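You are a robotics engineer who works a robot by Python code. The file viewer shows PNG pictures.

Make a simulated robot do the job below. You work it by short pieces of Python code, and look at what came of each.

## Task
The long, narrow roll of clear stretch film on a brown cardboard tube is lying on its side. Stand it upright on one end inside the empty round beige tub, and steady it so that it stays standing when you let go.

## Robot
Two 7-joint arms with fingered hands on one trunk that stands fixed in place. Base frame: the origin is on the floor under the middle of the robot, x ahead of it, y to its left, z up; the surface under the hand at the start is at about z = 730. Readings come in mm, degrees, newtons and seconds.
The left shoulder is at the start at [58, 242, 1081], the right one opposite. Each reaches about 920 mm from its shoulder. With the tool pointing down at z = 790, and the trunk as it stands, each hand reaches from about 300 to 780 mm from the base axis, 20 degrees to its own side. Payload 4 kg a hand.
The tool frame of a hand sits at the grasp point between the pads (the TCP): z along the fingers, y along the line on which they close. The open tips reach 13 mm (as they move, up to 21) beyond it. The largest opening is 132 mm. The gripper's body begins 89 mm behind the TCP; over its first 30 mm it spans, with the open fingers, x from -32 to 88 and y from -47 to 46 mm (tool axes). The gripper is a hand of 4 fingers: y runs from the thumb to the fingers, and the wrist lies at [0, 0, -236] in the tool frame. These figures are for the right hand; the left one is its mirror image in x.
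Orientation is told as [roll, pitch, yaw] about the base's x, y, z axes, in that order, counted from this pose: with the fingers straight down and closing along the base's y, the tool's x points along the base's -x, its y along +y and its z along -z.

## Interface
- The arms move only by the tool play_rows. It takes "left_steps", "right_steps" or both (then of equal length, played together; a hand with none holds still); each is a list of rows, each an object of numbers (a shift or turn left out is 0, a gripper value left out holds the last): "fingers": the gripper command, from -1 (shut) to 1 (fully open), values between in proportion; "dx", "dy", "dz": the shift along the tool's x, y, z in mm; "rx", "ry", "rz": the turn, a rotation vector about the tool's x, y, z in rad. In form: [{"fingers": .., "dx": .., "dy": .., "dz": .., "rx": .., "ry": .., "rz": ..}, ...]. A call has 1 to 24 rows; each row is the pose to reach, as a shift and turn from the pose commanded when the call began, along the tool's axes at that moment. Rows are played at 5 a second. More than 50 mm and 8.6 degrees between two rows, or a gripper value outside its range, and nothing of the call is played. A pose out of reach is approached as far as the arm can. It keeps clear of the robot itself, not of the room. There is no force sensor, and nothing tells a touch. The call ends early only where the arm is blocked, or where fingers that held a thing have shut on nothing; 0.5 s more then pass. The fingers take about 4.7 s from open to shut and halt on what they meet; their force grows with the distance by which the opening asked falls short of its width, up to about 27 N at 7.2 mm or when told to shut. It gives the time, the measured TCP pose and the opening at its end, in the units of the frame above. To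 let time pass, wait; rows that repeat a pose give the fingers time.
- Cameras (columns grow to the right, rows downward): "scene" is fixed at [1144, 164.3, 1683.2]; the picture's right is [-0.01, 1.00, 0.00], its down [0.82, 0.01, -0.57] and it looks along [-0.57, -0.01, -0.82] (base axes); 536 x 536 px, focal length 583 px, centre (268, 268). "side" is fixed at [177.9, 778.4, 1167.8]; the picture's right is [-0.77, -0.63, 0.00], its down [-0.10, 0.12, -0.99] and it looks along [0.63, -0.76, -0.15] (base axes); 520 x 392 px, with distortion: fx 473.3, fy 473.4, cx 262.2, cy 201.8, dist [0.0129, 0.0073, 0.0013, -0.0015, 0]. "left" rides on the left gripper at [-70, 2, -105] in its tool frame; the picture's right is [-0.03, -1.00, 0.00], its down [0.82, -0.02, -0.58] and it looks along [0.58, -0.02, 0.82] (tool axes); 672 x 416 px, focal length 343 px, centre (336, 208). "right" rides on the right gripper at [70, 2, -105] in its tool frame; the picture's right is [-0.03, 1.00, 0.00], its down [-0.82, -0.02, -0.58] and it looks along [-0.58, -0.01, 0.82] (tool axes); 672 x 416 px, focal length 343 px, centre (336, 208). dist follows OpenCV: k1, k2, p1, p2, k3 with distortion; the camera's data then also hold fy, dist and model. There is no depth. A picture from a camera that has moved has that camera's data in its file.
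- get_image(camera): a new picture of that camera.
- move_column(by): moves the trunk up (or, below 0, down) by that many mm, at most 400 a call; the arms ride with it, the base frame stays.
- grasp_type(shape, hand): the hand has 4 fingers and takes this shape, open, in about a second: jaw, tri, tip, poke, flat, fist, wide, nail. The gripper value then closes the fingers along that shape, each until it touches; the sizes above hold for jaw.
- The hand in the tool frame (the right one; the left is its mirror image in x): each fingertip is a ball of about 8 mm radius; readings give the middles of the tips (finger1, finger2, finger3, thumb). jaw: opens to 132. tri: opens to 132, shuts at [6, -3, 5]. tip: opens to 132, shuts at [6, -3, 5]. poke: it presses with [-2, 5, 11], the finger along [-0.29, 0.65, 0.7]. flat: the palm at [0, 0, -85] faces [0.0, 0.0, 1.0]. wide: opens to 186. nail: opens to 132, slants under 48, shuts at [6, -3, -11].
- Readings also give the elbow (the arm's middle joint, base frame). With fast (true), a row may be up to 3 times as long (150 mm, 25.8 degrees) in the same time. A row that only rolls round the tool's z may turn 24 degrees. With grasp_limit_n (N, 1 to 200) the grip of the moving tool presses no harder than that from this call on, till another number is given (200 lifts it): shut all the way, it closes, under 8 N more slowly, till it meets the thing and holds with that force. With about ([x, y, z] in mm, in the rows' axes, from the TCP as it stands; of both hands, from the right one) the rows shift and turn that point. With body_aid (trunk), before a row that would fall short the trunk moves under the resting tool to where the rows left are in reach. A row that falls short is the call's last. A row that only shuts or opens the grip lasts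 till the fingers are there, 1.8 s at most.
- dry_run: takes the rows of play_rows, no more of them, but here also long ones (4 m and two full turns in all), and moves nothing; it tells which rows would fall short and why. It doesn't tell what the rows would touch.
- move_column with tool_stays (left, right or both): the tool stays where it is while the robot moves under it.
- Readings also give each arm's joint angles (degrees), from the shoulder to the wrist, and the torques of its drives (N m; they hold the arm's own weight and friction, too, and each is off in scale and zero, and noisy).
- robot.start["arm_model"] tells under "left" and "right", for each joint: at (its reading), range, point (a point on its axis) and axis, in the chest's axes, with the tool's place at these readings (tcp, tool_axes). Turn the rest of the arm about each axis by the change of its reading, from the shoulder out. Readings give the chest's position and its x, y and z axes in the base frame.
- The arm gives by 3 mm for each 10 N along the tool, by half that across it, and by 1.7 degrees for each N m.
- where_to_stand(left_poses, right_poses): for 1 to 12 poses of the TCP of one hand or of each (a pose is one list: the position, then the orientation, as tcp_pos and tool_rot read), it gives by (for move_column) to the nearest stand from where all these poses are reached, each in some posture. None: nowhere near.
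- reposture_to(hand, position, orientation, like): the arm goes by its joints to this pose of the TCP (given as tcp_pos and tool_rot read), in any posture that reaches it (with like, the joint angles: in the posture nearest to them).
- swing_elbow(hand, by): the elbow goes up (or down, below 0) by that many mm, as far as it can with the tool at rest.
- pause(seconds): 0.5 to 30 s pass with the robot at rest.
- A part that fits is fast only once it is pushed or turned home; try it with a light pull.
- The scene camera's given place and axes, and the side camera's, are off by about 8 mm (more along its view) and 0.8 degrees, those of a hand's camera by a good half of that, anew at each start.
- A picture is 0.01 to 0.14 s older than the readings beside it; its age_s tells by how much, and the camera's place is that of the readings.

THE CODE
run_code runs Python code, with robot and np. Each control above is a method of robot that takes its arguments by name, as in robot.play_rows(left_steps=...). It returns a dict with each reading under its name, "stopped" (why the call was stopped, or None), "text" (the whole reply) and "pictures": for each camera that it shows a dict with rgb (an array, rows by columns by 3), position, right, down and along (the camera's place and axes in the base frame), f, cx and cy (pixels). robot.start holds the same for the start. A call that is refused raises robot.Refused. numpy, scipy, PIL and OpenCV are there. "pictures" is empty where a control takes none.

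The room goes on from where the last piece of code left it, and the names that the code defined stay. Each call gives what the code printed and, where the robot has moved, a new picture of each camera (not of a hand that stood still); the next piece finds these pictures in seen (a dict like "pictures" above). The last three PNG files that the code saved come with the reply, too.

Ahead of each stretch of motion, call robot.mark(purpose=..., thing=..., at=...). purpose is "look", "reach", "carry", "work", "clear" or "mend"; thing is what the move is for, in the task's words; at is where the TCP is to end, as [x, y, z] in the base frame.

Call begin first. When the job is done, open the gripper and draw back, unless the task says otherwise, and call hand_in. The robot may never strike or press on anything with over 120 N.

Request:
begin()

```text
The code runs in /workdir/runs/start0.
t: 0.0
left_tcp_pos: [519.2, 298.6, 1180.4]
left_tool_rot: [-0.1, 0.1, 0.1]
left_opening: 131.8
left_shape: jaw
left_fingertips: [[-18.2, 74.0, 5.1], [18.0, 73.9, 4.6], [17.5, -73.6, 5.1], [-17.6, -73.8, 5.5]]
left_joint angles: [140.2, 41.7, -99.4, 76.2, -63.1, 115.2, -52.0]
left_joint torques: [17.45, -5.4, 6.81, -2.35, 0.19, 0.01, -0.05]
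left_elbow: [273.5, 455.4, 1267.3]
right_tcp_pos: [546.2, -72.6, 1252.5]
right_tool_rot: [0.0, 0.0, 0.0]
right_opening: 132.0
right_shape: jaw
right_fingertips: [[18.3, 73.6, 4.8], [-17.6, 73.4, 5.6], [-18.1, -73.6, 4.4], [18.0, -73.7, 4.8]]
right_joint angles: [145.5, 3.3, -110.6, 40.5, -46.1, 115.2, 128.5]
right_joint torques: [17.22, 0.93, 4.03, -3.89, -0.17, -0.03, -0.1]
right_elbow: [307.1, -233.4, 1330.5]
trunk travel left (down, up): [-309.0, 446.0]
chest position: [38.9, 0.1, 1081.4]
chest axes: [[0.9892, 0.0, -0.1463], [0.0, 1.0, 0.0], [0.1463, 0.0, 0.9892]]
at 0 s; pictures: scene, right, left, side
```

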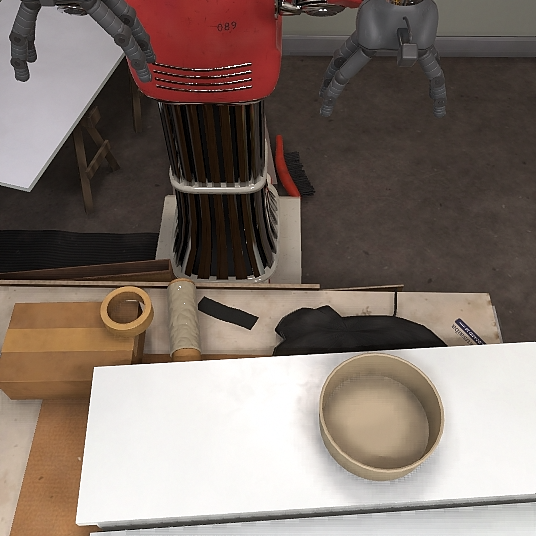

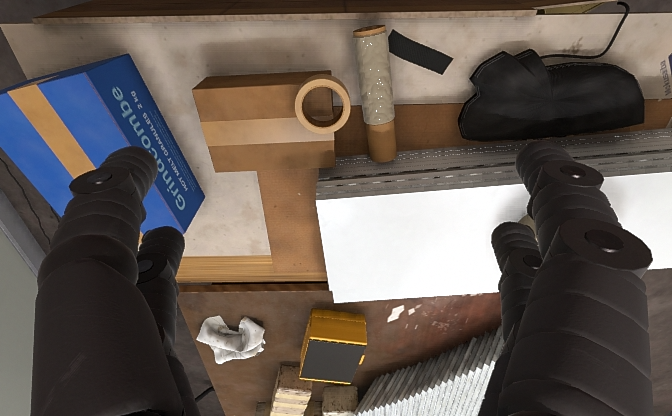

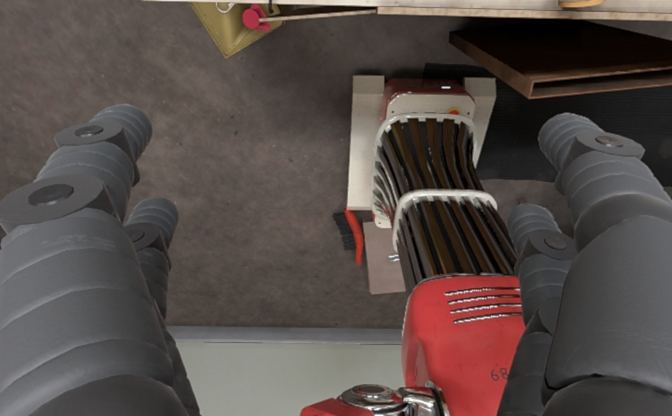

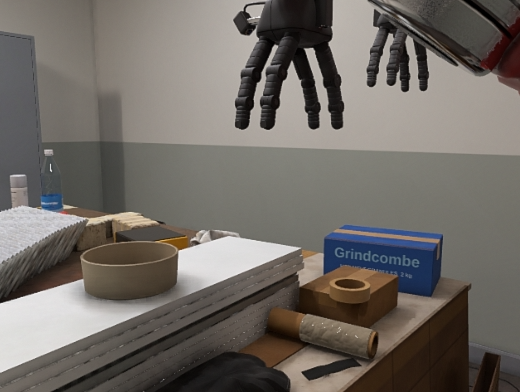

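```python
import json, pickle
from PIL import Image
S=robot.start
print(S.keys())
for k,v in S['pictures'].items():
    print(k,{a:(b if a!='rgb' else b.shape) for a,b in v.items()})
print(json.dumps(S['arm_model'],default=lambda x: np.asarray(x).tolist()))
P0=S['pictures']
def crop(pic,box,s,name):
    im=Image.fromarray(pic['rgb']).crop(box); im=im.resize((im.width*s,im.height*s),Image.BICUBIC); im.save(name)
crop(P0['scene'],(80,250,280,400),5,'a.png')
crop(P0['side'],(240,250,440,392),5,'b.png')
crop(P0['right'],(270,0,470,200),5,'c.png')
```

```text
dict_keys(['stopped', 'text', 't', 'left_tcp_pos', 'left_tool_rot', 'left_opening', 'left_shape', 'left_fingertips', 'left_joint angles', 'left_joint torques', 'left_elbow', 'right_tcp_pos', 'right_tool_rot', 'right_opening', 'right_shape', 'right_fingertips', 'right_joint angles', 'right_joint torques', 'right_elbow', 'trunk travel left (down, up)', 'chest position', 'chest axes', 'pictures', 'arm_model'])
scene {'position': array([1144. ,  164.3, 1683.2]), 'right': array([-0.0142,  0.9999,  0.    ]), 'down': array([ 0.8211,  0.0117, -0.5707]), 'along': array([-0.5707, -0.0081, -0.8211]), 'f': 582.9, 'cx': 268.0, 'cy': 268.0, 'age_s': 0.106, 'rgb': (536, 536, 3)}
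right {'position': array([ 476.3,  -70.6, 1358.1]), 'right': array([ 2.520e-02,  9.997e-01, -4.000e-04]), 'down': array([ 0.8167, -0.0203,  0.5767]), 'along': array([ 0.5765, -0.0148, -0.817 ]), 'f': 342.9, 'cx': 336.0, 'cy': 208.0, 'age_s': 0.021, 'rgb': (416, 672, 3)}
left {'position': array([ 588.2,  299.8, 1284.2]), 'right': array([ 0.0237, -0.9997, -0.    ]), 'down': array([-0.8153, -0.0193,  0.5786]), 'along': array([-0.5785, -0.0137, -0.8156]), 'f': 342.9, 'cx': 336.0, 'cy': 208.0, 'age_s': 0.023, 'rgb': (416, 672, 3)}
side {'position': array([ 177.9,  778.4, 1167.8]), 'right': array([-0.7729, -0.6345,  0.    ]), 'down': array([-0.096 ,  0.117 , -0.9885]), 'along': array([ 0.6272, -0.764 , -0.1513]), 'f': 473.3, 'cx': 262.2, 'cy': 201.8, 'fy': 473.4, 'dist': array([ 0.0129,  0.0073,  0.0013, -0.0015,  0.    ]), 'model': 'radial', 'age_s': 0.082, 'rgb': (392, 520, 3)}
{"left": {"at": [140.23, 41.7, -99.38, 76.2, -63.12, 115.21, -52.0], "range": [[-66.0, 170.0], [-23.0, 147.0], [-147.0, 147.0], [2.0, 144.0], [-164.0, 164.0], [-115.0, 115.0], [-172.0, 172.0]], "point": [[18.7, 170.4, 1.4], [18.7, 242.3, 1.4], [69.3, 312.9, 62.3], [204.2, 454.8, 216.9], [281.6, 422.0, 286.1], [424.3, 298.4, 402.8], [432.3, 298.4, 348.4]], "axis": [[0.0, -1.0, 0.0], [-0.7692, 0.0, 0.6389], [-0.4771, -0.6652, -0.5744], [0.6897, 0.1218, -0.7138], [-0.6428, 0.5568, -0.5261], [0.6092, 0.788, 0.0896], [-0.1463, 0.0006, 0.9892]], "slides": [false, false, false, false, false, false, false], "tcp": [458.9, 298.3, 169.0], "tool_axes": [[-0.9892, 0.0001, -0.1463], [0.0002, 1.0, -0.0006], [0.1463, -0.0006, -0.9892]]}, "right": {"at": [145.5, 3.27, -110.63, 40.46, -46.06, 115.24, 128.49], "range": [[-66.0, 170.0], [-23.0, 147.0], [-147.0, 147.0], [2.0, 144.0], [-164.0, 164.0], [-115.0, 115.0], [-172.0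, 172.0]], "point": [[18.7, -170.5, 1.4], [18.7, -242.4, 1.4], [78.6, -248.5, 88.7], [228.3, -233.8, 287.7], [298.6, -198.0, 362.7], [440.2, -73.1, 479.4], [448.3, -73.1, 425.0]], "axis": [[0.0, -1.0, 0.0], [0.8247, 0.0, -0.5656], [0.5647, -0.057, 0.8233], [-0.7604, 0.3518, 0.5459], [0.6378, 0.563, 0.5257], [-0.6158, 0.7826, -0.0911], [0.1465, 0.0002, -0.9892]], "slides": [false, false, false, false, false, false, false], "tcp": [474.8, -73.0, 245.6], "tool_axes": [[-0.9892, -0.0001, -0.1465], [-0.0001, 1.0, 0.0002], [0.1465, 0.0002, -0.9892]]}}
at 0 s; pictures: a.png, b.png, c.png
```

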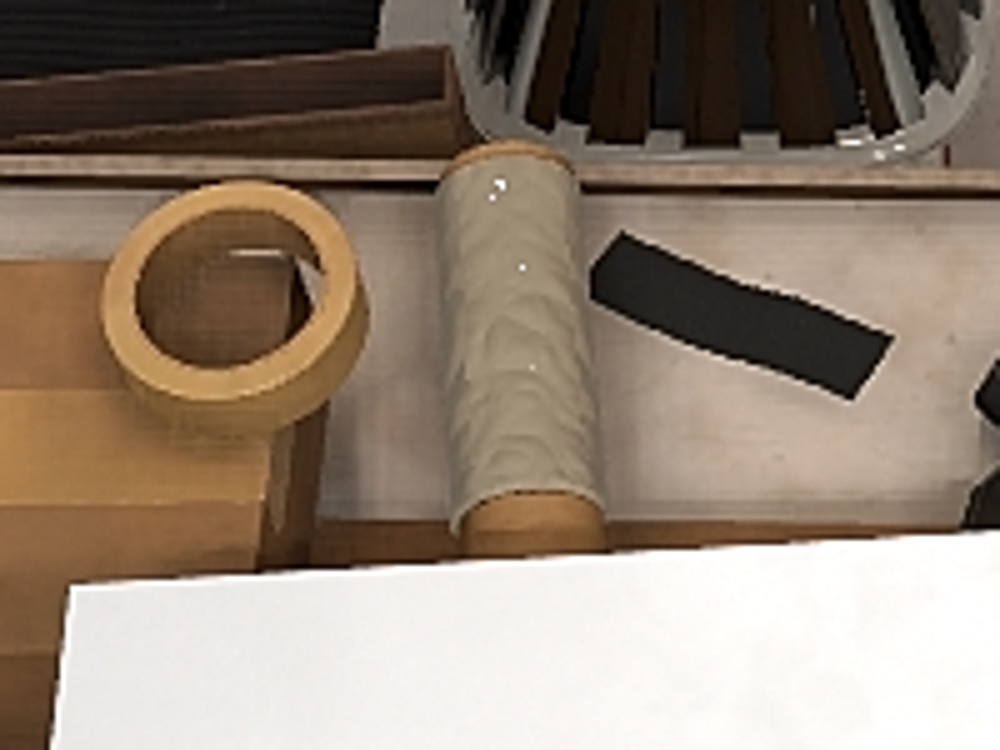

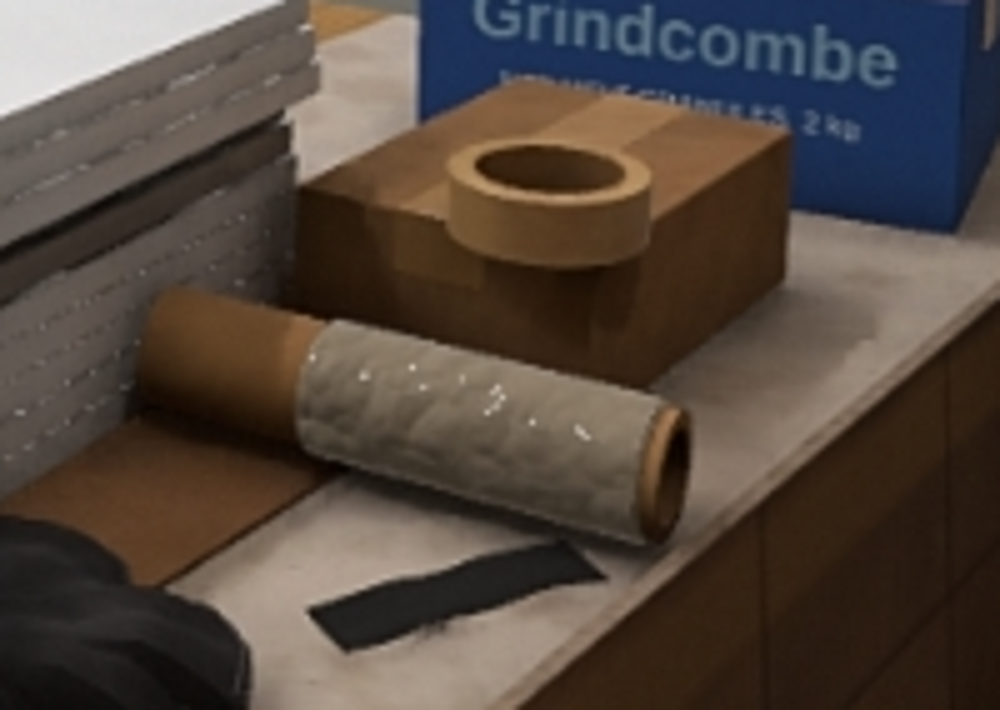

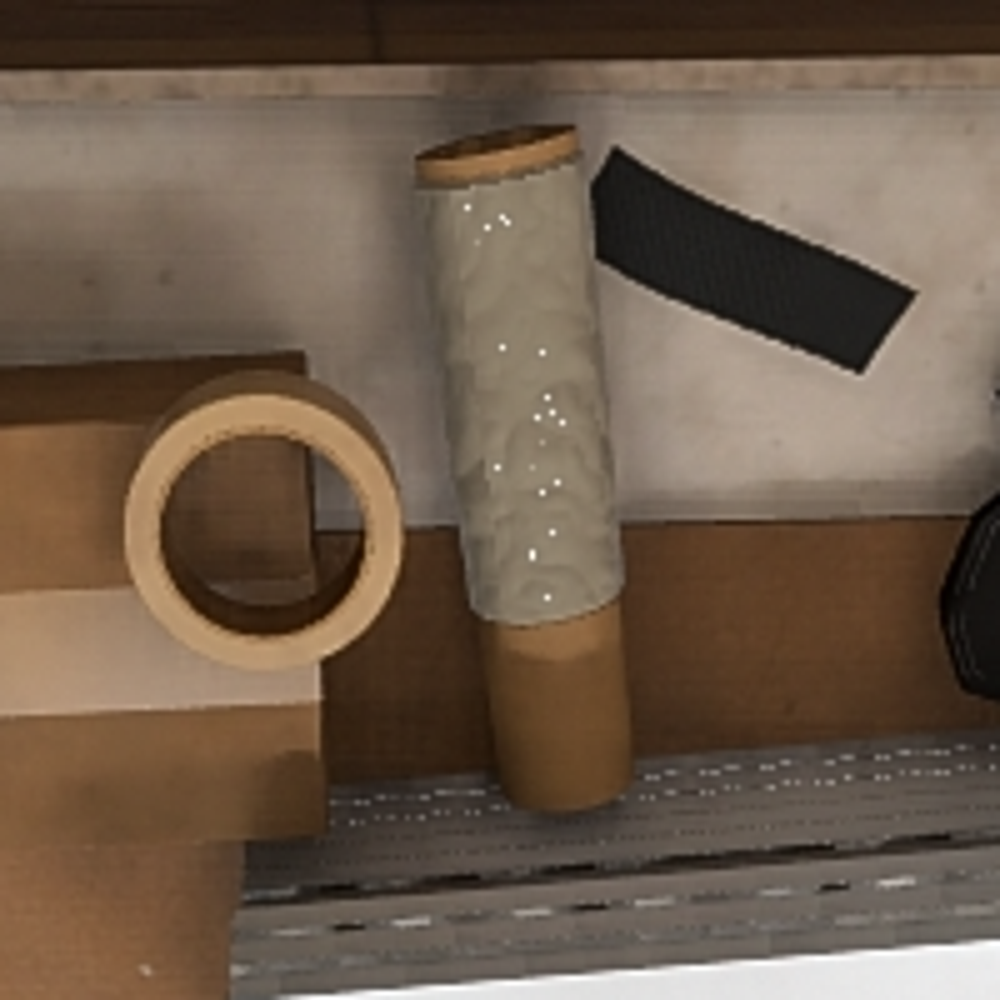

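```python
import cv2
from scipy.spatial.transform import Rotation as Rot
from scipy.optimize import least_squares
np.set_printoptions(precision=1,suppress=True)
def ray(pic,u,v):
    fy=pic.get('fy',pic['f'])
    if 'dist' in pic:
        K=np.array([[pic['f'],0,pic['cx']],[0,fy,pic['cy']],[0,0,1]])
        x,y=cv2.undistortPoints(np.array([[[u,v]]],float),K,np.array(pic['dist']))[0,0]
    else:
        x=(u-pic['cx'])/pic['f']; y=(v-pic['cy'])/fy
    d=np.array(pic['along'])+x*np.array(pic['right'])+y*np.array(pic['down'])
    return np.array(pic['position'],float),d/np.linalg.norm(d)
def proj(pic,p):
    q=np.asarray(p,float)-pic['position']
    z=q@pic['along']; x=q@pic['right']/z; y=q@pic['down']/z
    if 'dist' in pic:
        k1,k2,p1,p2,k3=pic['dist']; r2=x*x+y*y
        c=1+k1*r2+k2*r2**2+k3*r2**3
        x,y=x*c+2*p1*x*y+p2*(r2+2*x*x), y*c+p1*(r2+2*y*y)+2*p2*x*y
    return np.stack([pic['cx']+pic['f']*x,pic['cy']+pic.get('fy',pic['f'])*y],-1)
def tri(obs):
    A=np.zeros((3,3));b=np.zeros(3)
    rs=[ray(*o) for o in obs]
    for o,d in rs:
        M=np.eye(3)-np.outer(d,d);A+=M;b+=M@o
    p=np.linalg.solve(A,b)
    return p,[round(float(np.linalg.norm(np.cross(p-o,d))),1) for o,d in rs]
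def onz(pic,u,v,z):
    o,d=ray(pic,u,v);return o+d*(z-o[2])/d[2]
sc,sd,rc=P0['scene'],P0['side'],P0['right']
A=lambda u,v:(sc,80+u/5,250+v/5)
B=lambda u,v:(sd,240+u/5,250+v/5)
C=lambda u,v:(rc,270+u/5,v/5)
pts={'strip1':[A(622,230),B(565,540),C(615,146)],
'strip2':[A(895,338),B(347,652),C(918,293)],
'strip3':[A(853,402),B(306,610),C(862,375)],
'stackcorner':[A(70,586),(sd,302,249),(rc,316.5,200)],
'tapetop':[A(230,290),B(550,168),C(262,532)],
'boxcorner':[A(262,503),C(320,700)],
}
for k,v in pts.items(): print(k,tri(v),[onz(*o,730) for o in v])
crop(sc,(300,330,460,500),6,'a.png')
crop(sd,(60,220,200,320),7,'b.png')
crop(sd,(180,210,340,340),6,'c.png')
```

```text
strip1 (array([564.7,  28.8, 747.5]), [8.2, 8.2, 11.4]) [array([548.9,  33.3, 730. ]), array([589. ,   0.1, 730. ]), array([563.3,  20.4, 730. ])]
strip2 (array([604.2, 132.4, 737. ]), [8.5, 2.2, 8.9]) [array([595.3, 139.6, 730. ]), array([608.2, 122.7, 730. ]), array([611.1, 127.5, 730. ])]
strip3 (array([631.1, 117.6, 737. ]), [8.4, 1.7, 8.7]) [array([622.8, 124.7, 730. ]), array([636. , 107.9, 730. ]), array([637.8, 112.4, 730. ])]
stackcorner (array([ 781.2, -102.9,  896.5]), [6.9, 2.0, 7.8]) [array([ 701. , -151.9,  730. ]), array([1146.4, -633.6,  730. ]), array([ 896.8, -124.4,  730. ])]
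tapetop (array([647.5, -88.1, 844.3]), [7.8, 0.4, 8.0]) [array([ 577.9, -113.7,  730. ]), array([ 813.4, -393.3,  730. ]), array([ 688.4, -101.4,  730. ])]
boxcorner (array([713.5, -72.5, 819.4]), [8.0, 8.0]) [array([667.3, -88.3, 730. ]), array([755.8, -81.8, 730. ])]
at 0 s; pictures: a.png, b.png, c.png
```

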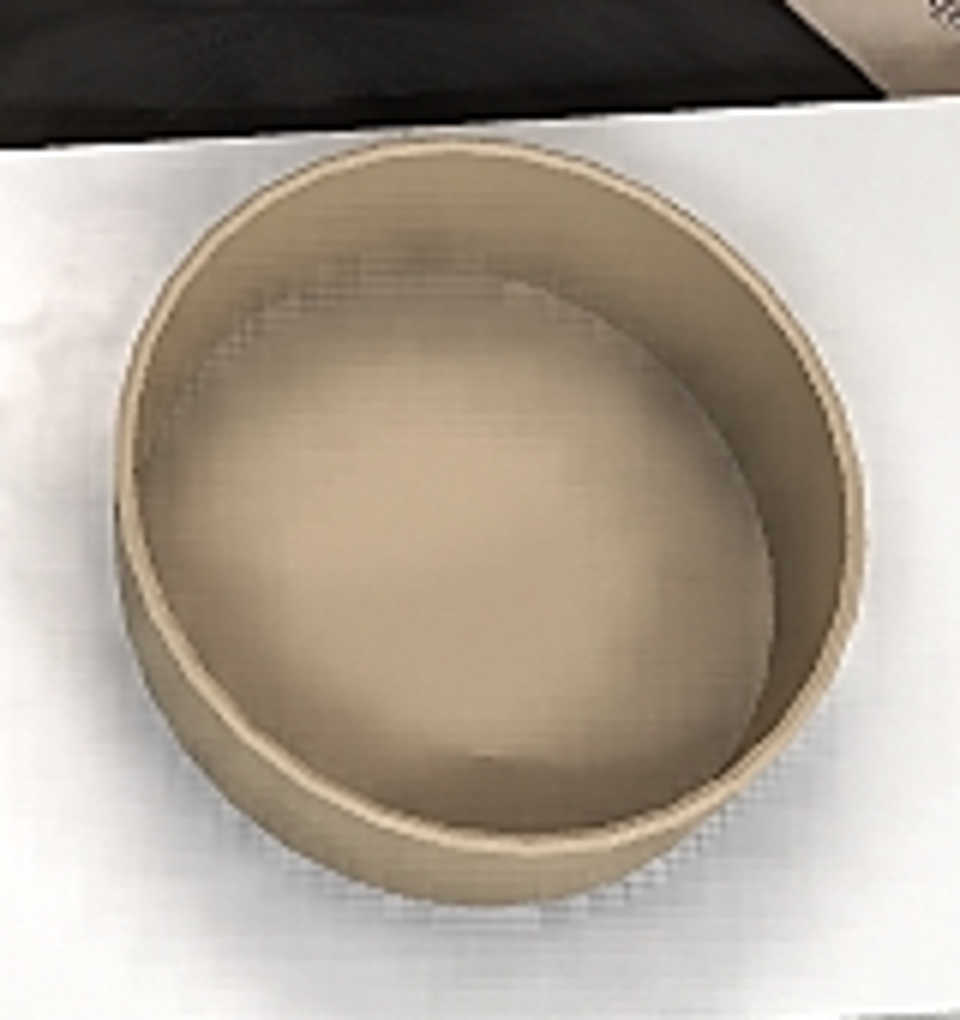

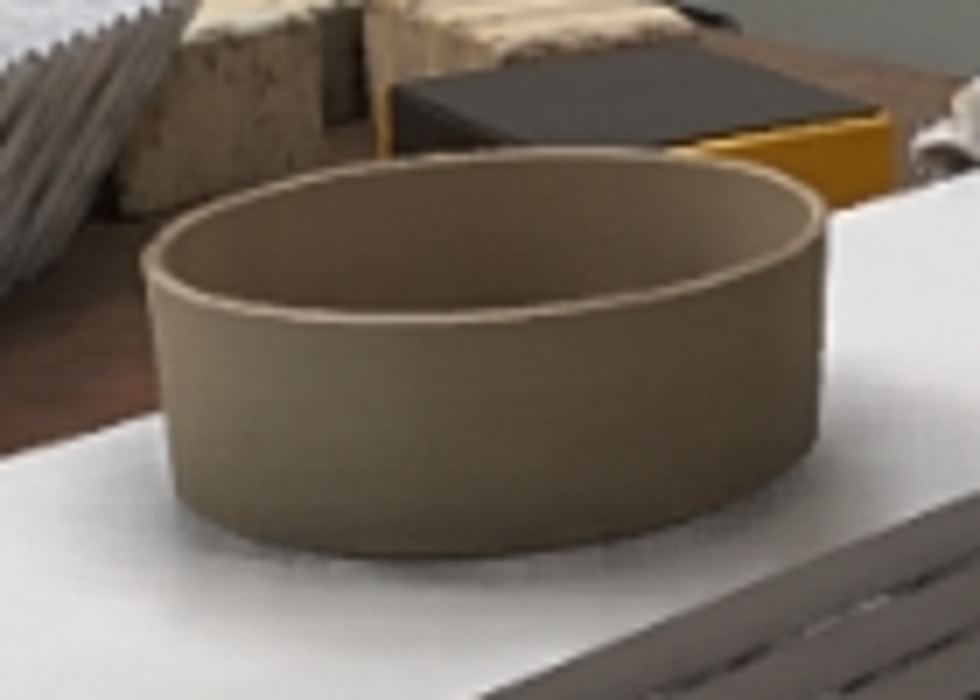

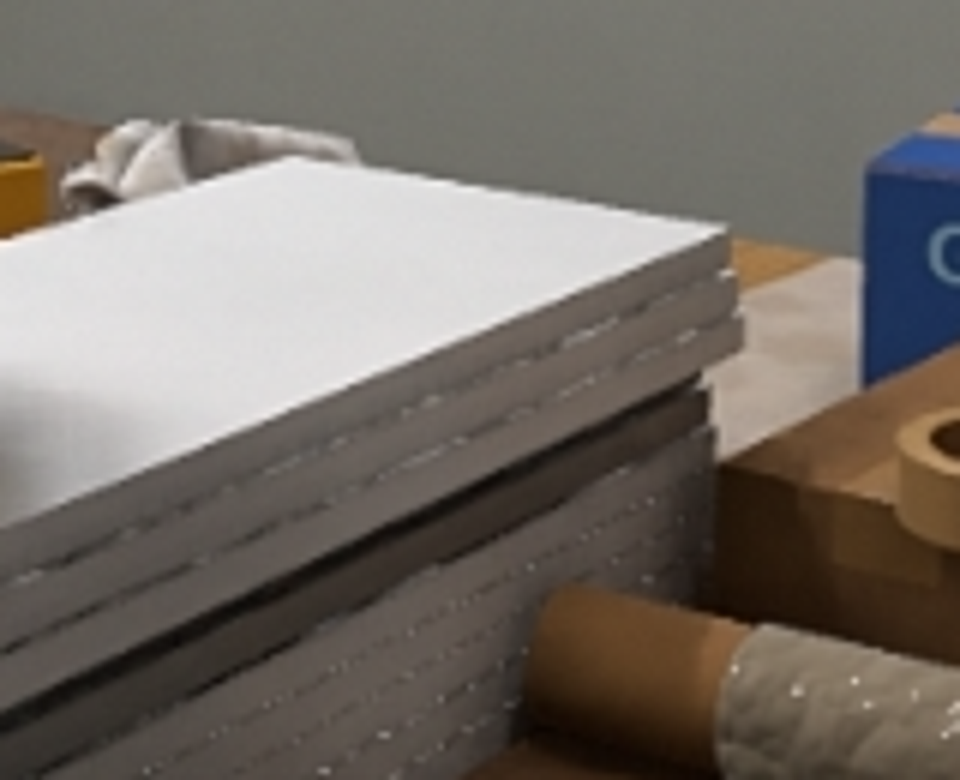

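```python
from PIL import ImageDraw
R0=np.diag([-1.,1,-1])
def Rtool(rpy): return Rot.from_euler('xyz',rpy,degrees=True).as_matrix()@R0
def rpy_of(R): return Rot.from_matrix(R@R0.T).as_euler('xyz',degrees=True)
def tips(r,h): return np.array(r[h+'_tcp_pos'])+np.array(r[h+'_fingertips'])@Rtool(r[h+'_tool_rot']).T
def cropm(pic,box,s,name,pts=None,lines=None,gain=1):
    im=Image.fromarray((255*(pic['rgb']/255.)**(1/gain)).astype(np.uint8)).crop(box); im=im.resize((int(im.width*s),int(im.height*s)),Image.BICUBIC)
    d=ImageDraw.Draw(im)
    if pts is not None:
        for i,p in enumerate(pts):
            u,v=(proj(pic,p)-box[:2])*s
            d.ellipse([u-2,v-2,u+2,v+2],fill='red'); d.text((u+4,v),str(i),fill='yellow')
    if lines is not None:
        for L in lines:
            uv=(proj(pic,L)-box[:2])*s
            d.line([tuple(x) for x in uv],fill='lime')
    im.save(name)
T=np.vstack([tips(S,'left'),tips(S,'right')]);print(T)
cropm(sc,(0,0,480,140),3,'a.png',T,gain=1.5)
cropm(sd,(220,20,440,140),6,'b.png',T,gain=1.5)
cropm(rc,(0,0,672,416),2,'c.png',T[4:],gain=1.8)
```

```text
[[ 537.3  372.6 1175.1]
 [ 501.1  372.5 1175.7]
 [ 501.8  225.  1175.5]
 [ 536.9  224.8 1175. ]
 [ 527.9    1.  1247.7]
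 [ 563.8    0.8 1246.9]
 [ 564.3 -146.2 1248.1]
 [ 528.2 -146.3 1247.7]]
at 0 s; pictures: a.png, b.png, c.png
```

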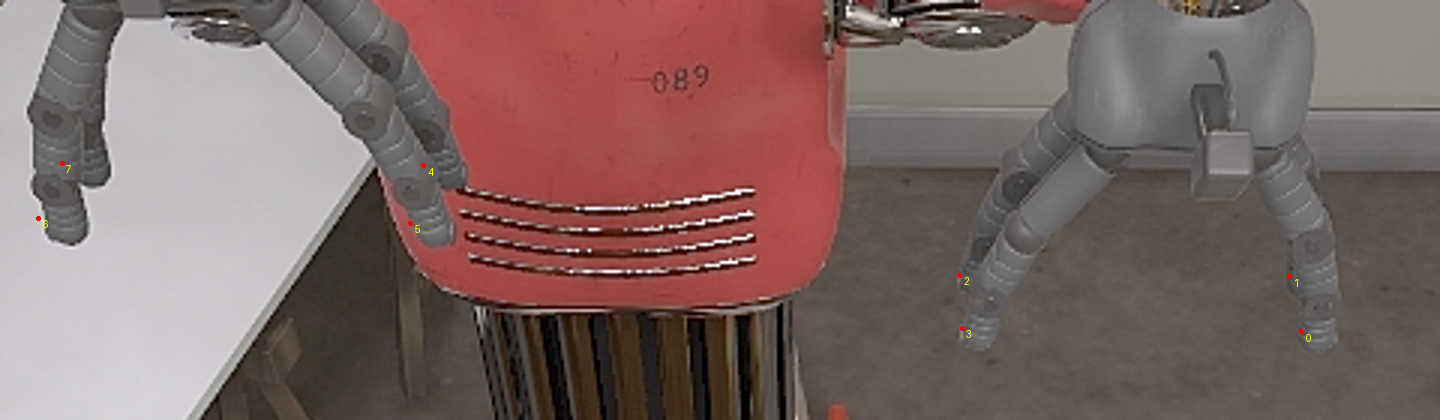

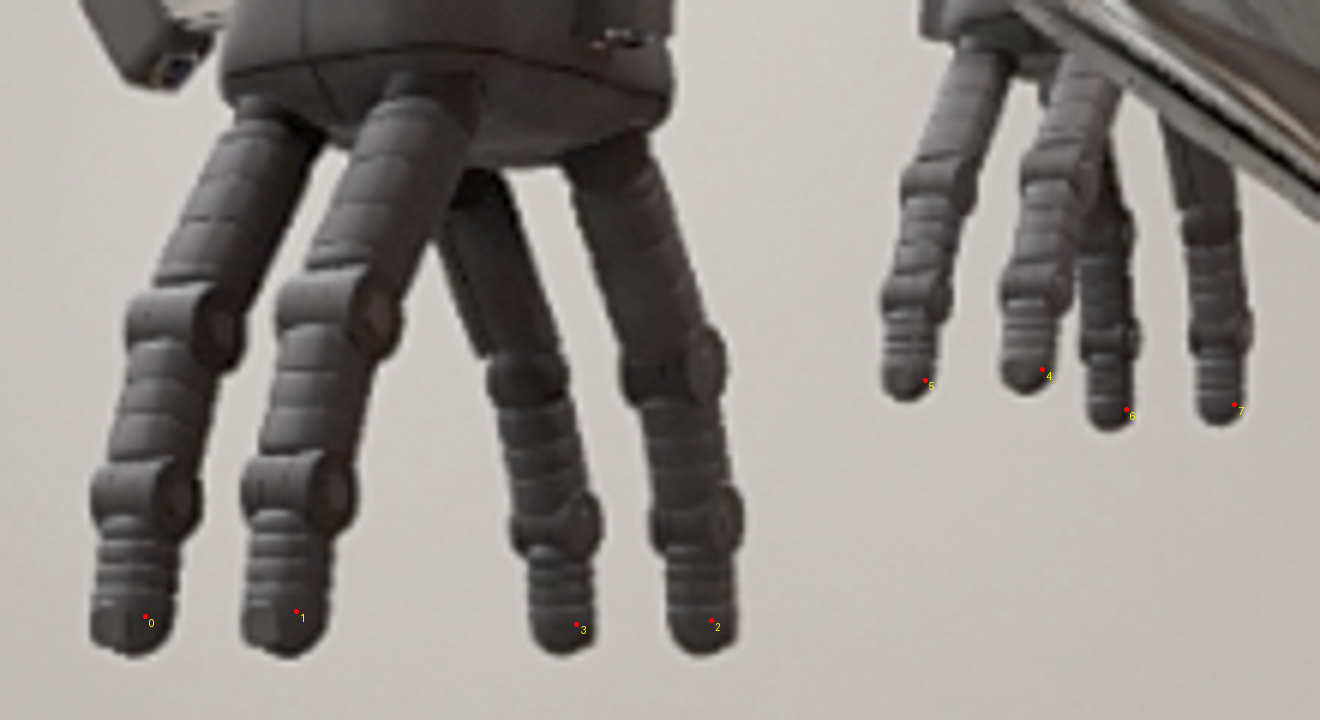

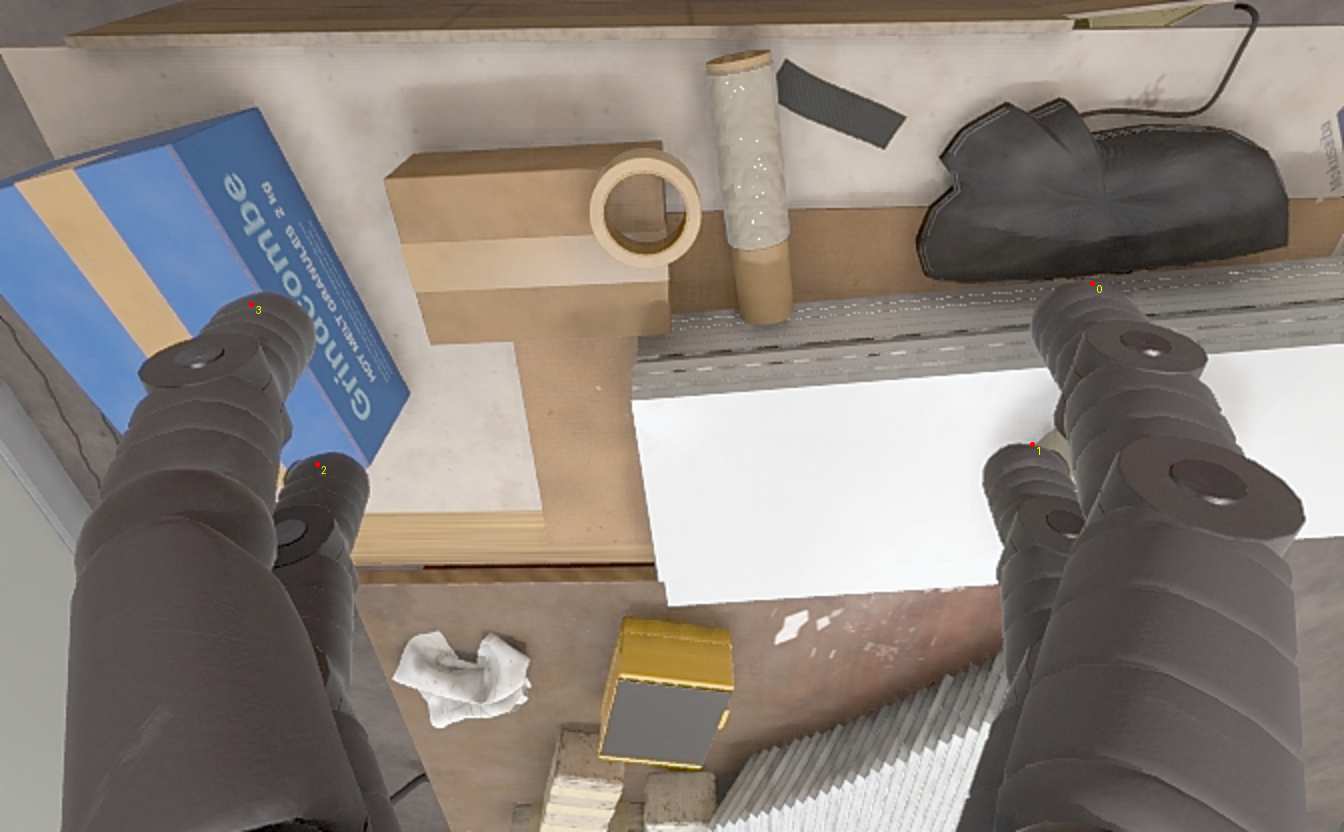

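```python
cropm(sc,(0,260,280,536),4,'a.png',gain=1.3)
cropm(sd,(220,215,480,392),5,'b.png',gain=1.6)
cropm(rc,(170,0,480,320),4,'c.png',gain=1.4)
```

```text
at 0 s; pictures: a.png, b.png, c.png
```

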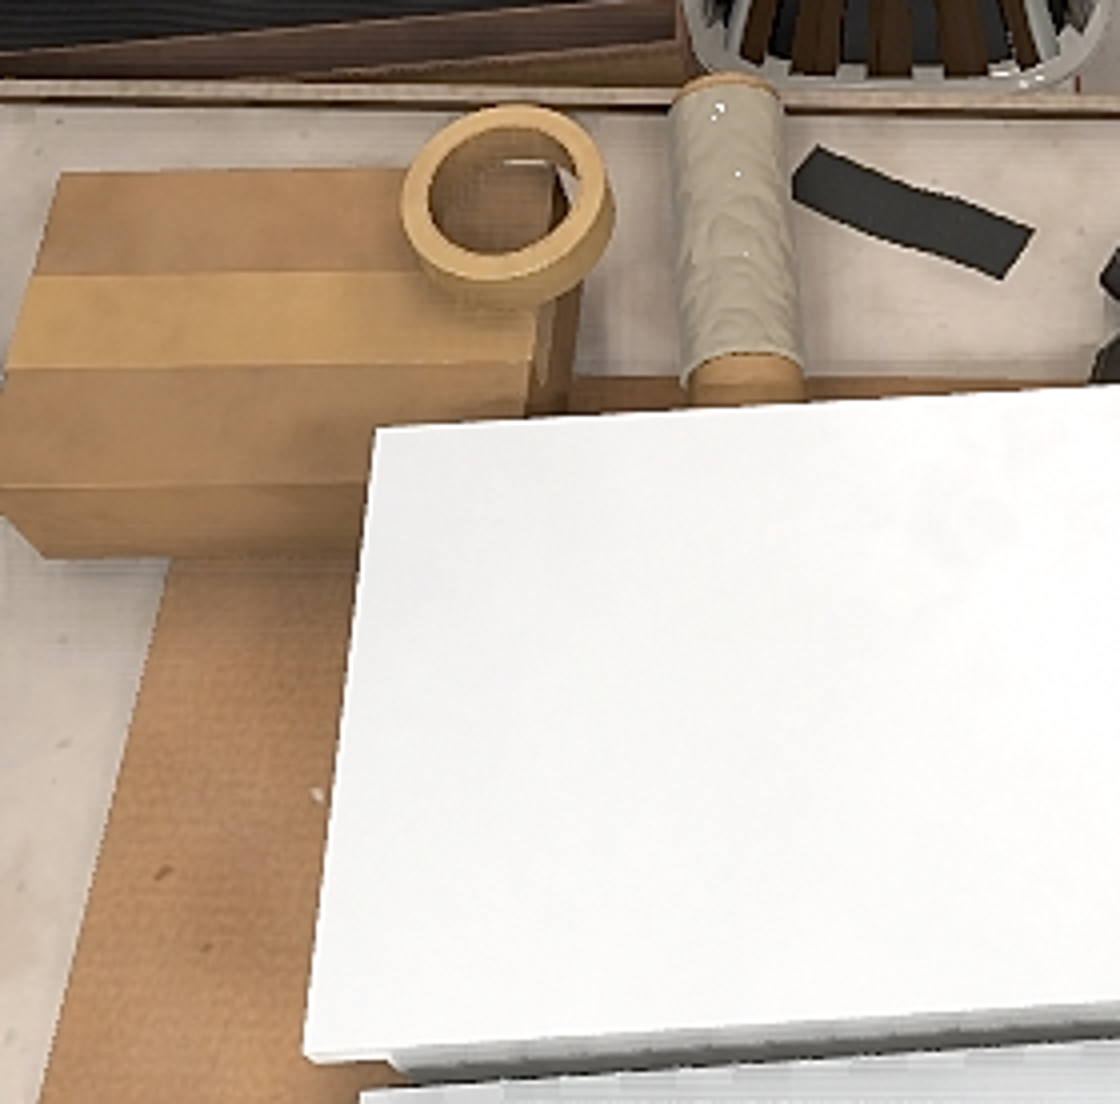

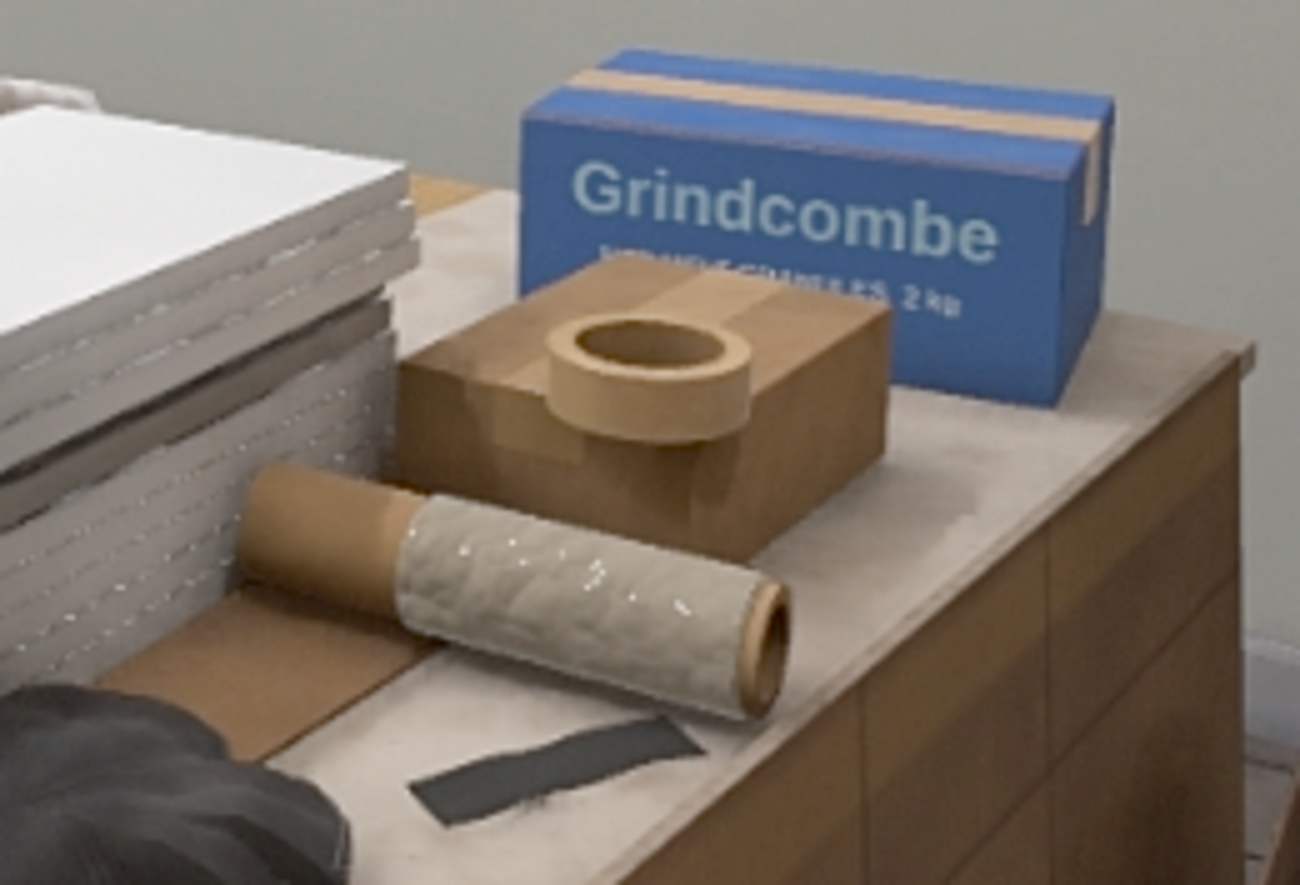

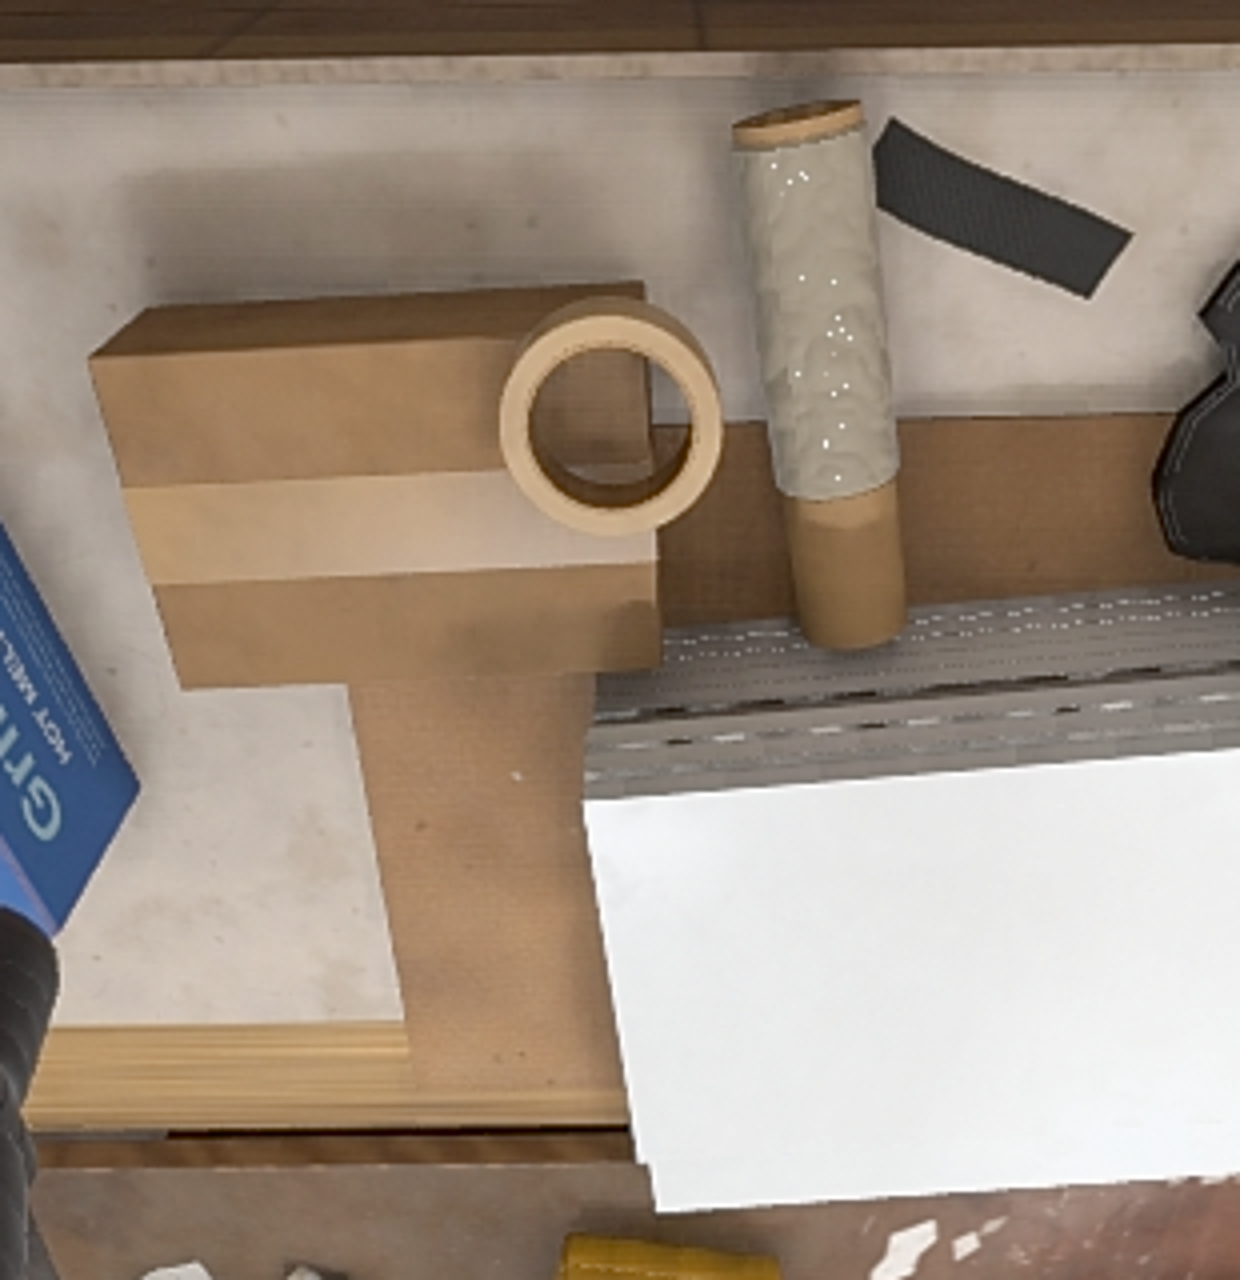

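```python
a4=lambda u,v:('scene',u/4,260+v/4)
b5=lambda u,v:('side',220+u/5,215+v/5)
c4=lambda u,v:('right',170+u/4,v/4)
c2=lambda u,v:('right',u/2,v/2)
feat={
'strip1':[a4(818,143),b5(708,753),c4(892,116)],
'strip2':[a4(1036,230),b5(447,827),c4(1135,235)],
'strip3':[a4(1003,281),b5(406,785),c4(1090,300)],
'stackc':[a4(376,429),b5(407,163),c4(584,801)],
'stackfar':[a4(304,1054),b5(40,104),c4(637,1163)],
'tapetop':[a4(503,191),b5(650,343),c4(611,425)],
'box_nr_top':[a4(61,172),b5(892,307),c4(90,357)],
'box_nr_bot':[b5(886,455),c4(148,309)],
'box_fr_top':[b5(612,254),c4(182,689)],
'box_fl_top':[b5(399,363),c4(661,668)],
'boxtape_fl':[a4(531,361),b5(497,385),c4(655,561)],
'boxtape_nr':[a4(34,275),b5(785,286),c4(123,488)],
'spot1':[a4(317,795),c4(517,776)],
'spot2':[a4(163,873),c4(420,826)],
'blue_bot':[b5(1058,407),c2(257,107)],
'blue_top':[b5(1067,176),c2(171,145)],
'tablec':[b5(1254,342),c2(70,48)],
}
known=[]
for i,(u,v) in {0:(1319,335),3:(979,333),5:(433,228),6:(67,224),7:(91,168),4:(447,170)}.items(): known.append(('scene',u/3,v/3,T[i],1.))
for i,(u,v) in {0:(132,616),1:(284,614),2:(702,620),3:(562,622),4:(1027,367),5:(908,375),6:(1110,407),7:(1221,402)}.items(): known.append(('side',220+u/6,20+v/6,T[i],.7))
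for i,(u,v) in {7:(262,340),4:(1085,330),6:(326,493),5:(1025,484)}.items(): known.append(('right',u/2,v/2,T[i],8.))
def adj(pic,x):
    q=dict(pic); M=np.stack([pic['right'],pic['down'],pic['along']],1)
    M2=M@Rot.from_rotvec(np.radians(x[3:6])).as_matrix()
    q['position']=pic['position']+M@x[:3]; q['right'],q['down'],q['along']=M2.T
    return q
cams=['scene','side','right']; names=list(feat)
x0=np.concatenate([np.zeros(18)]+[tri([(P0[c],u,v) for c,u,v in feat[n]])[0] for n in names])
def res(x):
    cs={c:adj(P0[c],x[6*i:6*i+6]) for i,c in enumerate(cams)}
    r=[x[:6]/[6,6,10,.6,.6,.6],x[6:12]/[6,6,10,.6,.6,.6],x[12:18]/[4,4,6,.4,.4,.4]]
    for j,n in enumerate(names):
        p=x[18+3*j:21+3*j]
        for c,u,v in feat[n]: r.append((proj(cs[c],p)-[u,v])/.5)
    for c,u,v,p,s in known: r.append((proj(cs[c],p)-[u,v])/s)
    return np.concatenate(r)
sol=least_squares(res,x0,loss='soft_l1');x=sol.x
np.set_printoptions(precision=2)
print(x[:18].reshape(3,6),sol.cost)
CX={c:x[6*i:6*i+6] for i,c in enumerate(cams)}
cs={c:adj(P0[c],CX[c]) for c in cams}
np.set_printoptions(precision=1)
for j,n in enumerate(names):
    p=x[18+3*j:21+3*j];print(n,p,[proj(cs[c],p)-[u,v] for c,u,v in feat[n]])
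for c,u,v,p,s in known: print(c,proj(cs[c],p)-[u,v])
```

```text
[[-3.31 -2.19 -5.94 -0.16 -0.36 -0.1 ]
 [-0.95 -2.35 -0.4  -0.25  0.35  0.01]
 [-0.24 -4.68 -4.64  0.27  0.41 -0.29]] 26.98991346200092
strip1 [552.7  22.9 733.1] [array([-0. ,  0.1]), array([ 0.3, -0. ]), array([0.2, 0.1])]
strip2 [599.3 129.5 734. ] [array([-0. , -0.1]), array([-0.3, -0.1]), array([-0.1, -0.2])]
strip3 [626.2 114.9 733.8] [array([-0.1, -0.2]), array([-0.2,  0.1]), array([-0. ,  0.1])]
stackc [ 779.7 -107.6  894. ] [array([ 0.2, -0.1]), array([0.2, 0.3]), array([-0.2,  0.4])]
stackfar [996.  -90.4 893.7] [array([-0.3, -0. ]), array([0.1, 0.2]), array([0.7, 0. ])]
tapetop [643.8 -92.9 839.7] [array([ 0.2, -0.4]), array([0.1, 0.6]), array([-0.2,  0.9])]
box_nr_top [ 621.6 -297.4  810.8] [array([0.4, 0.2]), array([ 0.2, -0.2]), array([-0.2,  0.1])]
box_nr_bot [ 622.3 -297.9  734.5] [array([-0.1, -0. ]), array([-0. , -0.1])]
box_fr_top [ 771.5 -293.9  809. ] [array([1.3, 0.2]), array([0.1, 0.4])]
box_fl_top [762.3 -75.7 811.1] [array([-0.3, -0.2]), array([-0.1, -0.3])]
boxtape_fl [710.3 -77.  812. ] [array([-0.2,  0.1]), array([-0.1, -0.1]), array([ 0.1, -0.2])]
boxtape_nr [ 674.1 -295.5  812.3] [array([-0.2,  0.3]), array([ 1.4, -0.5]), array([ 0.5, -0.1])]
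spot1 [ 868.1 -155.3  734.3] [array([ 0., -0.]), array([-0.,  0.])]
spot2 [ 899.9 -211.   734.1] [array([-0.2, -0. ]), array([ 0.2, -0.1])]
blue_bot [ 581.7 -421.8  733.4] [array([-0.2, -0. ]), array([-0. , -0.1])]
blue_top [ 583.1 -421.1  857.5] [array([-0., -0.]), array([-0., -0.])]
tablec [ 533.6 -546.5  746.4] [array([-5.5,  0. ]), array([-0.1, -0.2])]
scene [-0.1 -0. ]
scene [ 0.6 -0.5]
scene [0.6 0.2]
scene [-0.1 -0.1]
scene [-0.5  0.2]
scene [0.  0.4]
side [0.1 0.1]
side [ 0.  -0.3]
side [-0.8 -0.1]
side [0.2 0.1]
side [ 0.  -0.1]
side [0.4 0.3]
side [ 0.1 -0.3]
side [-0.4 -0.2]
right [ 0.2 -2.6]
right [-6.6 -4.9]
right [-1.6 -3.3]
right [-4.8 -6.6]
at 0 s; pictures: none, as the robot has not moved
```

```python
sc,sd,rc=cs['scene'],cs['side'],cs['right']
A=lambda u,v:(sc,80+u/5,250+v/5)
B=lambda u,v:(sd,240+u/5,250+v/5)
C=lambda u,v:(rc,270+u/5,v/5)
# silhouette rays of film part
sil=[A(438,200),A(444,350),A(450,510),A(581,190),A(596,360),A(606,500),
 B(340,320),B(500,357),B(655,395),B(320,459),B(480,502),B(630,542),
 C(417,200),C(443,400),C(468,595),C(585,170),C(607,390),C(625,575)]
def rr(x):
    p=np.array([600,x[0],x[1]]);a=np.array([1,x[2],x[3]]);a/=np.linalg.norm(a)
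    out=[]
    for s in sil:
        o,d=ray(*s);n=np.cross(a,d);n/=np.linalg.norm(n);out.append(abs((p-o)@n)-x[4])
    return out
s=least_squares(rr,[0,765,0,0,30]);print(s.x.round(3).tolist(),s.fun)
p=np.array([600,s.x[0],s.x[1]]);ax=np.array([1,s.x[2],s.x[3]]);ax/=np.linalg.norm(ax)
print('near end',tri([B(667,477),C(497,144)]))
def circ(c,a,r,n=48):
    a=np.array(a,float);u=np.cross(a,[0.1,1,0.05]);u/=np.linalg.norm(u);v=np.cross(a,u)
    t=np.linspace(0,2*np.pi,n);return np.array(c)+r*(np.outer(np.cos(t),u)+np.outer(np.sin(t),v))
L=[circ(p+ax*(X-600),ax,r) for X,r in [(547,27),(555,30),(700,30),(778,27)]]
cropm(sc,(80,250,280,400),5,'a.png',lines=L)
cropm(sd,(240,250,440,392),5,'b.png',lines=L,gain=1.5)
cropm(rc,(270,0,470,200),5,'c.png',lines=L,gain=1.3)
A6=lambda u,v:(sc,300+u/6,330+v/6)
B7=lambda u,v:(sd,60+u/7,220+v/7)
rim=[A6(125,470),A6(200,258),A6(440,146),A6(660,205),A6(810,380),A6(855,540),A6(740,780),A6(530,845),A6(300,778),A6(170,630),
 B7(150,268),B7(400,318),B7(600,303),B7(750,263),B7(820,210),B7(560,150),B7(350,172),B7(250,308),B7(720,165)]
def rt(x): return [np.linalg.norm(onz(*o,x[2])[:2]-x[:2])-x[3] for o in rim]
s2=least_squares(rt,[860,300,950,80]);print(s2.x,s2.fun)
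fl=[A6(510,280),A6(620,335),A6(710,430),A6(765,540),A6(775,620),A6(755,720)]
def rf(x): return [np.linalg.norm(onz(*o,x[0])[:2]-s2.x[:2])-x[1] for o in fl]
s3=least_squares(rf,[900,78]);print(s3.x,s3.fun)
bo=[A6(490,906),A6(300,853),A6(180,735),B7(400,557),B7(250,537),B7(600,537),B7(760,485)]
def rf(x): return [np.linalg.norm(onz(*o,x[0])[:2]-s2.x[:2])-x[1] for o in bo]
s3=least_squares(rf,[900,78]);print(s3.x,s3.fun)
print('stack edge',onz(sc,94,367,894),onz(sc,280,356.5,894),onz(sc,535,342,894))
```

```text
[-9.991, 760.442, 0.16, 0.023, 27.419] [-0.7 -0.3  0.2 -0.4 -0.1 -0.6  0.3  0.7  0.3  0.6  0.5  0.2 -0.6 -0.2
  0.3 -1.  -0.   0.8]
near end (array([549.2, -17.7, 758.4]), [1.0, 1.0])
[861.3 300.8 954.7  78.9] [ 0.1 -0.   1.   1.1 -1.4  0.3  0.8 -0.2  0.7 -0.1  0.8 -0.8  0.2 -1.2
  1.2  1.6 -1.7 -0.3 -2.1]
[897.8  74.5] [ 0.8 -0.  -1.   0.1  0.2 -0. ]
[897.8  75.7] [ 0.4  0.2 -0.4  0.7 -0.5 -0.4  0. ]
stack edge [ 779.3 -108.   894. ] [757.4 168.3 894. ] [726.5 556.  894. ]
at 0 s; pictures: a.png, b.png, c.png
```

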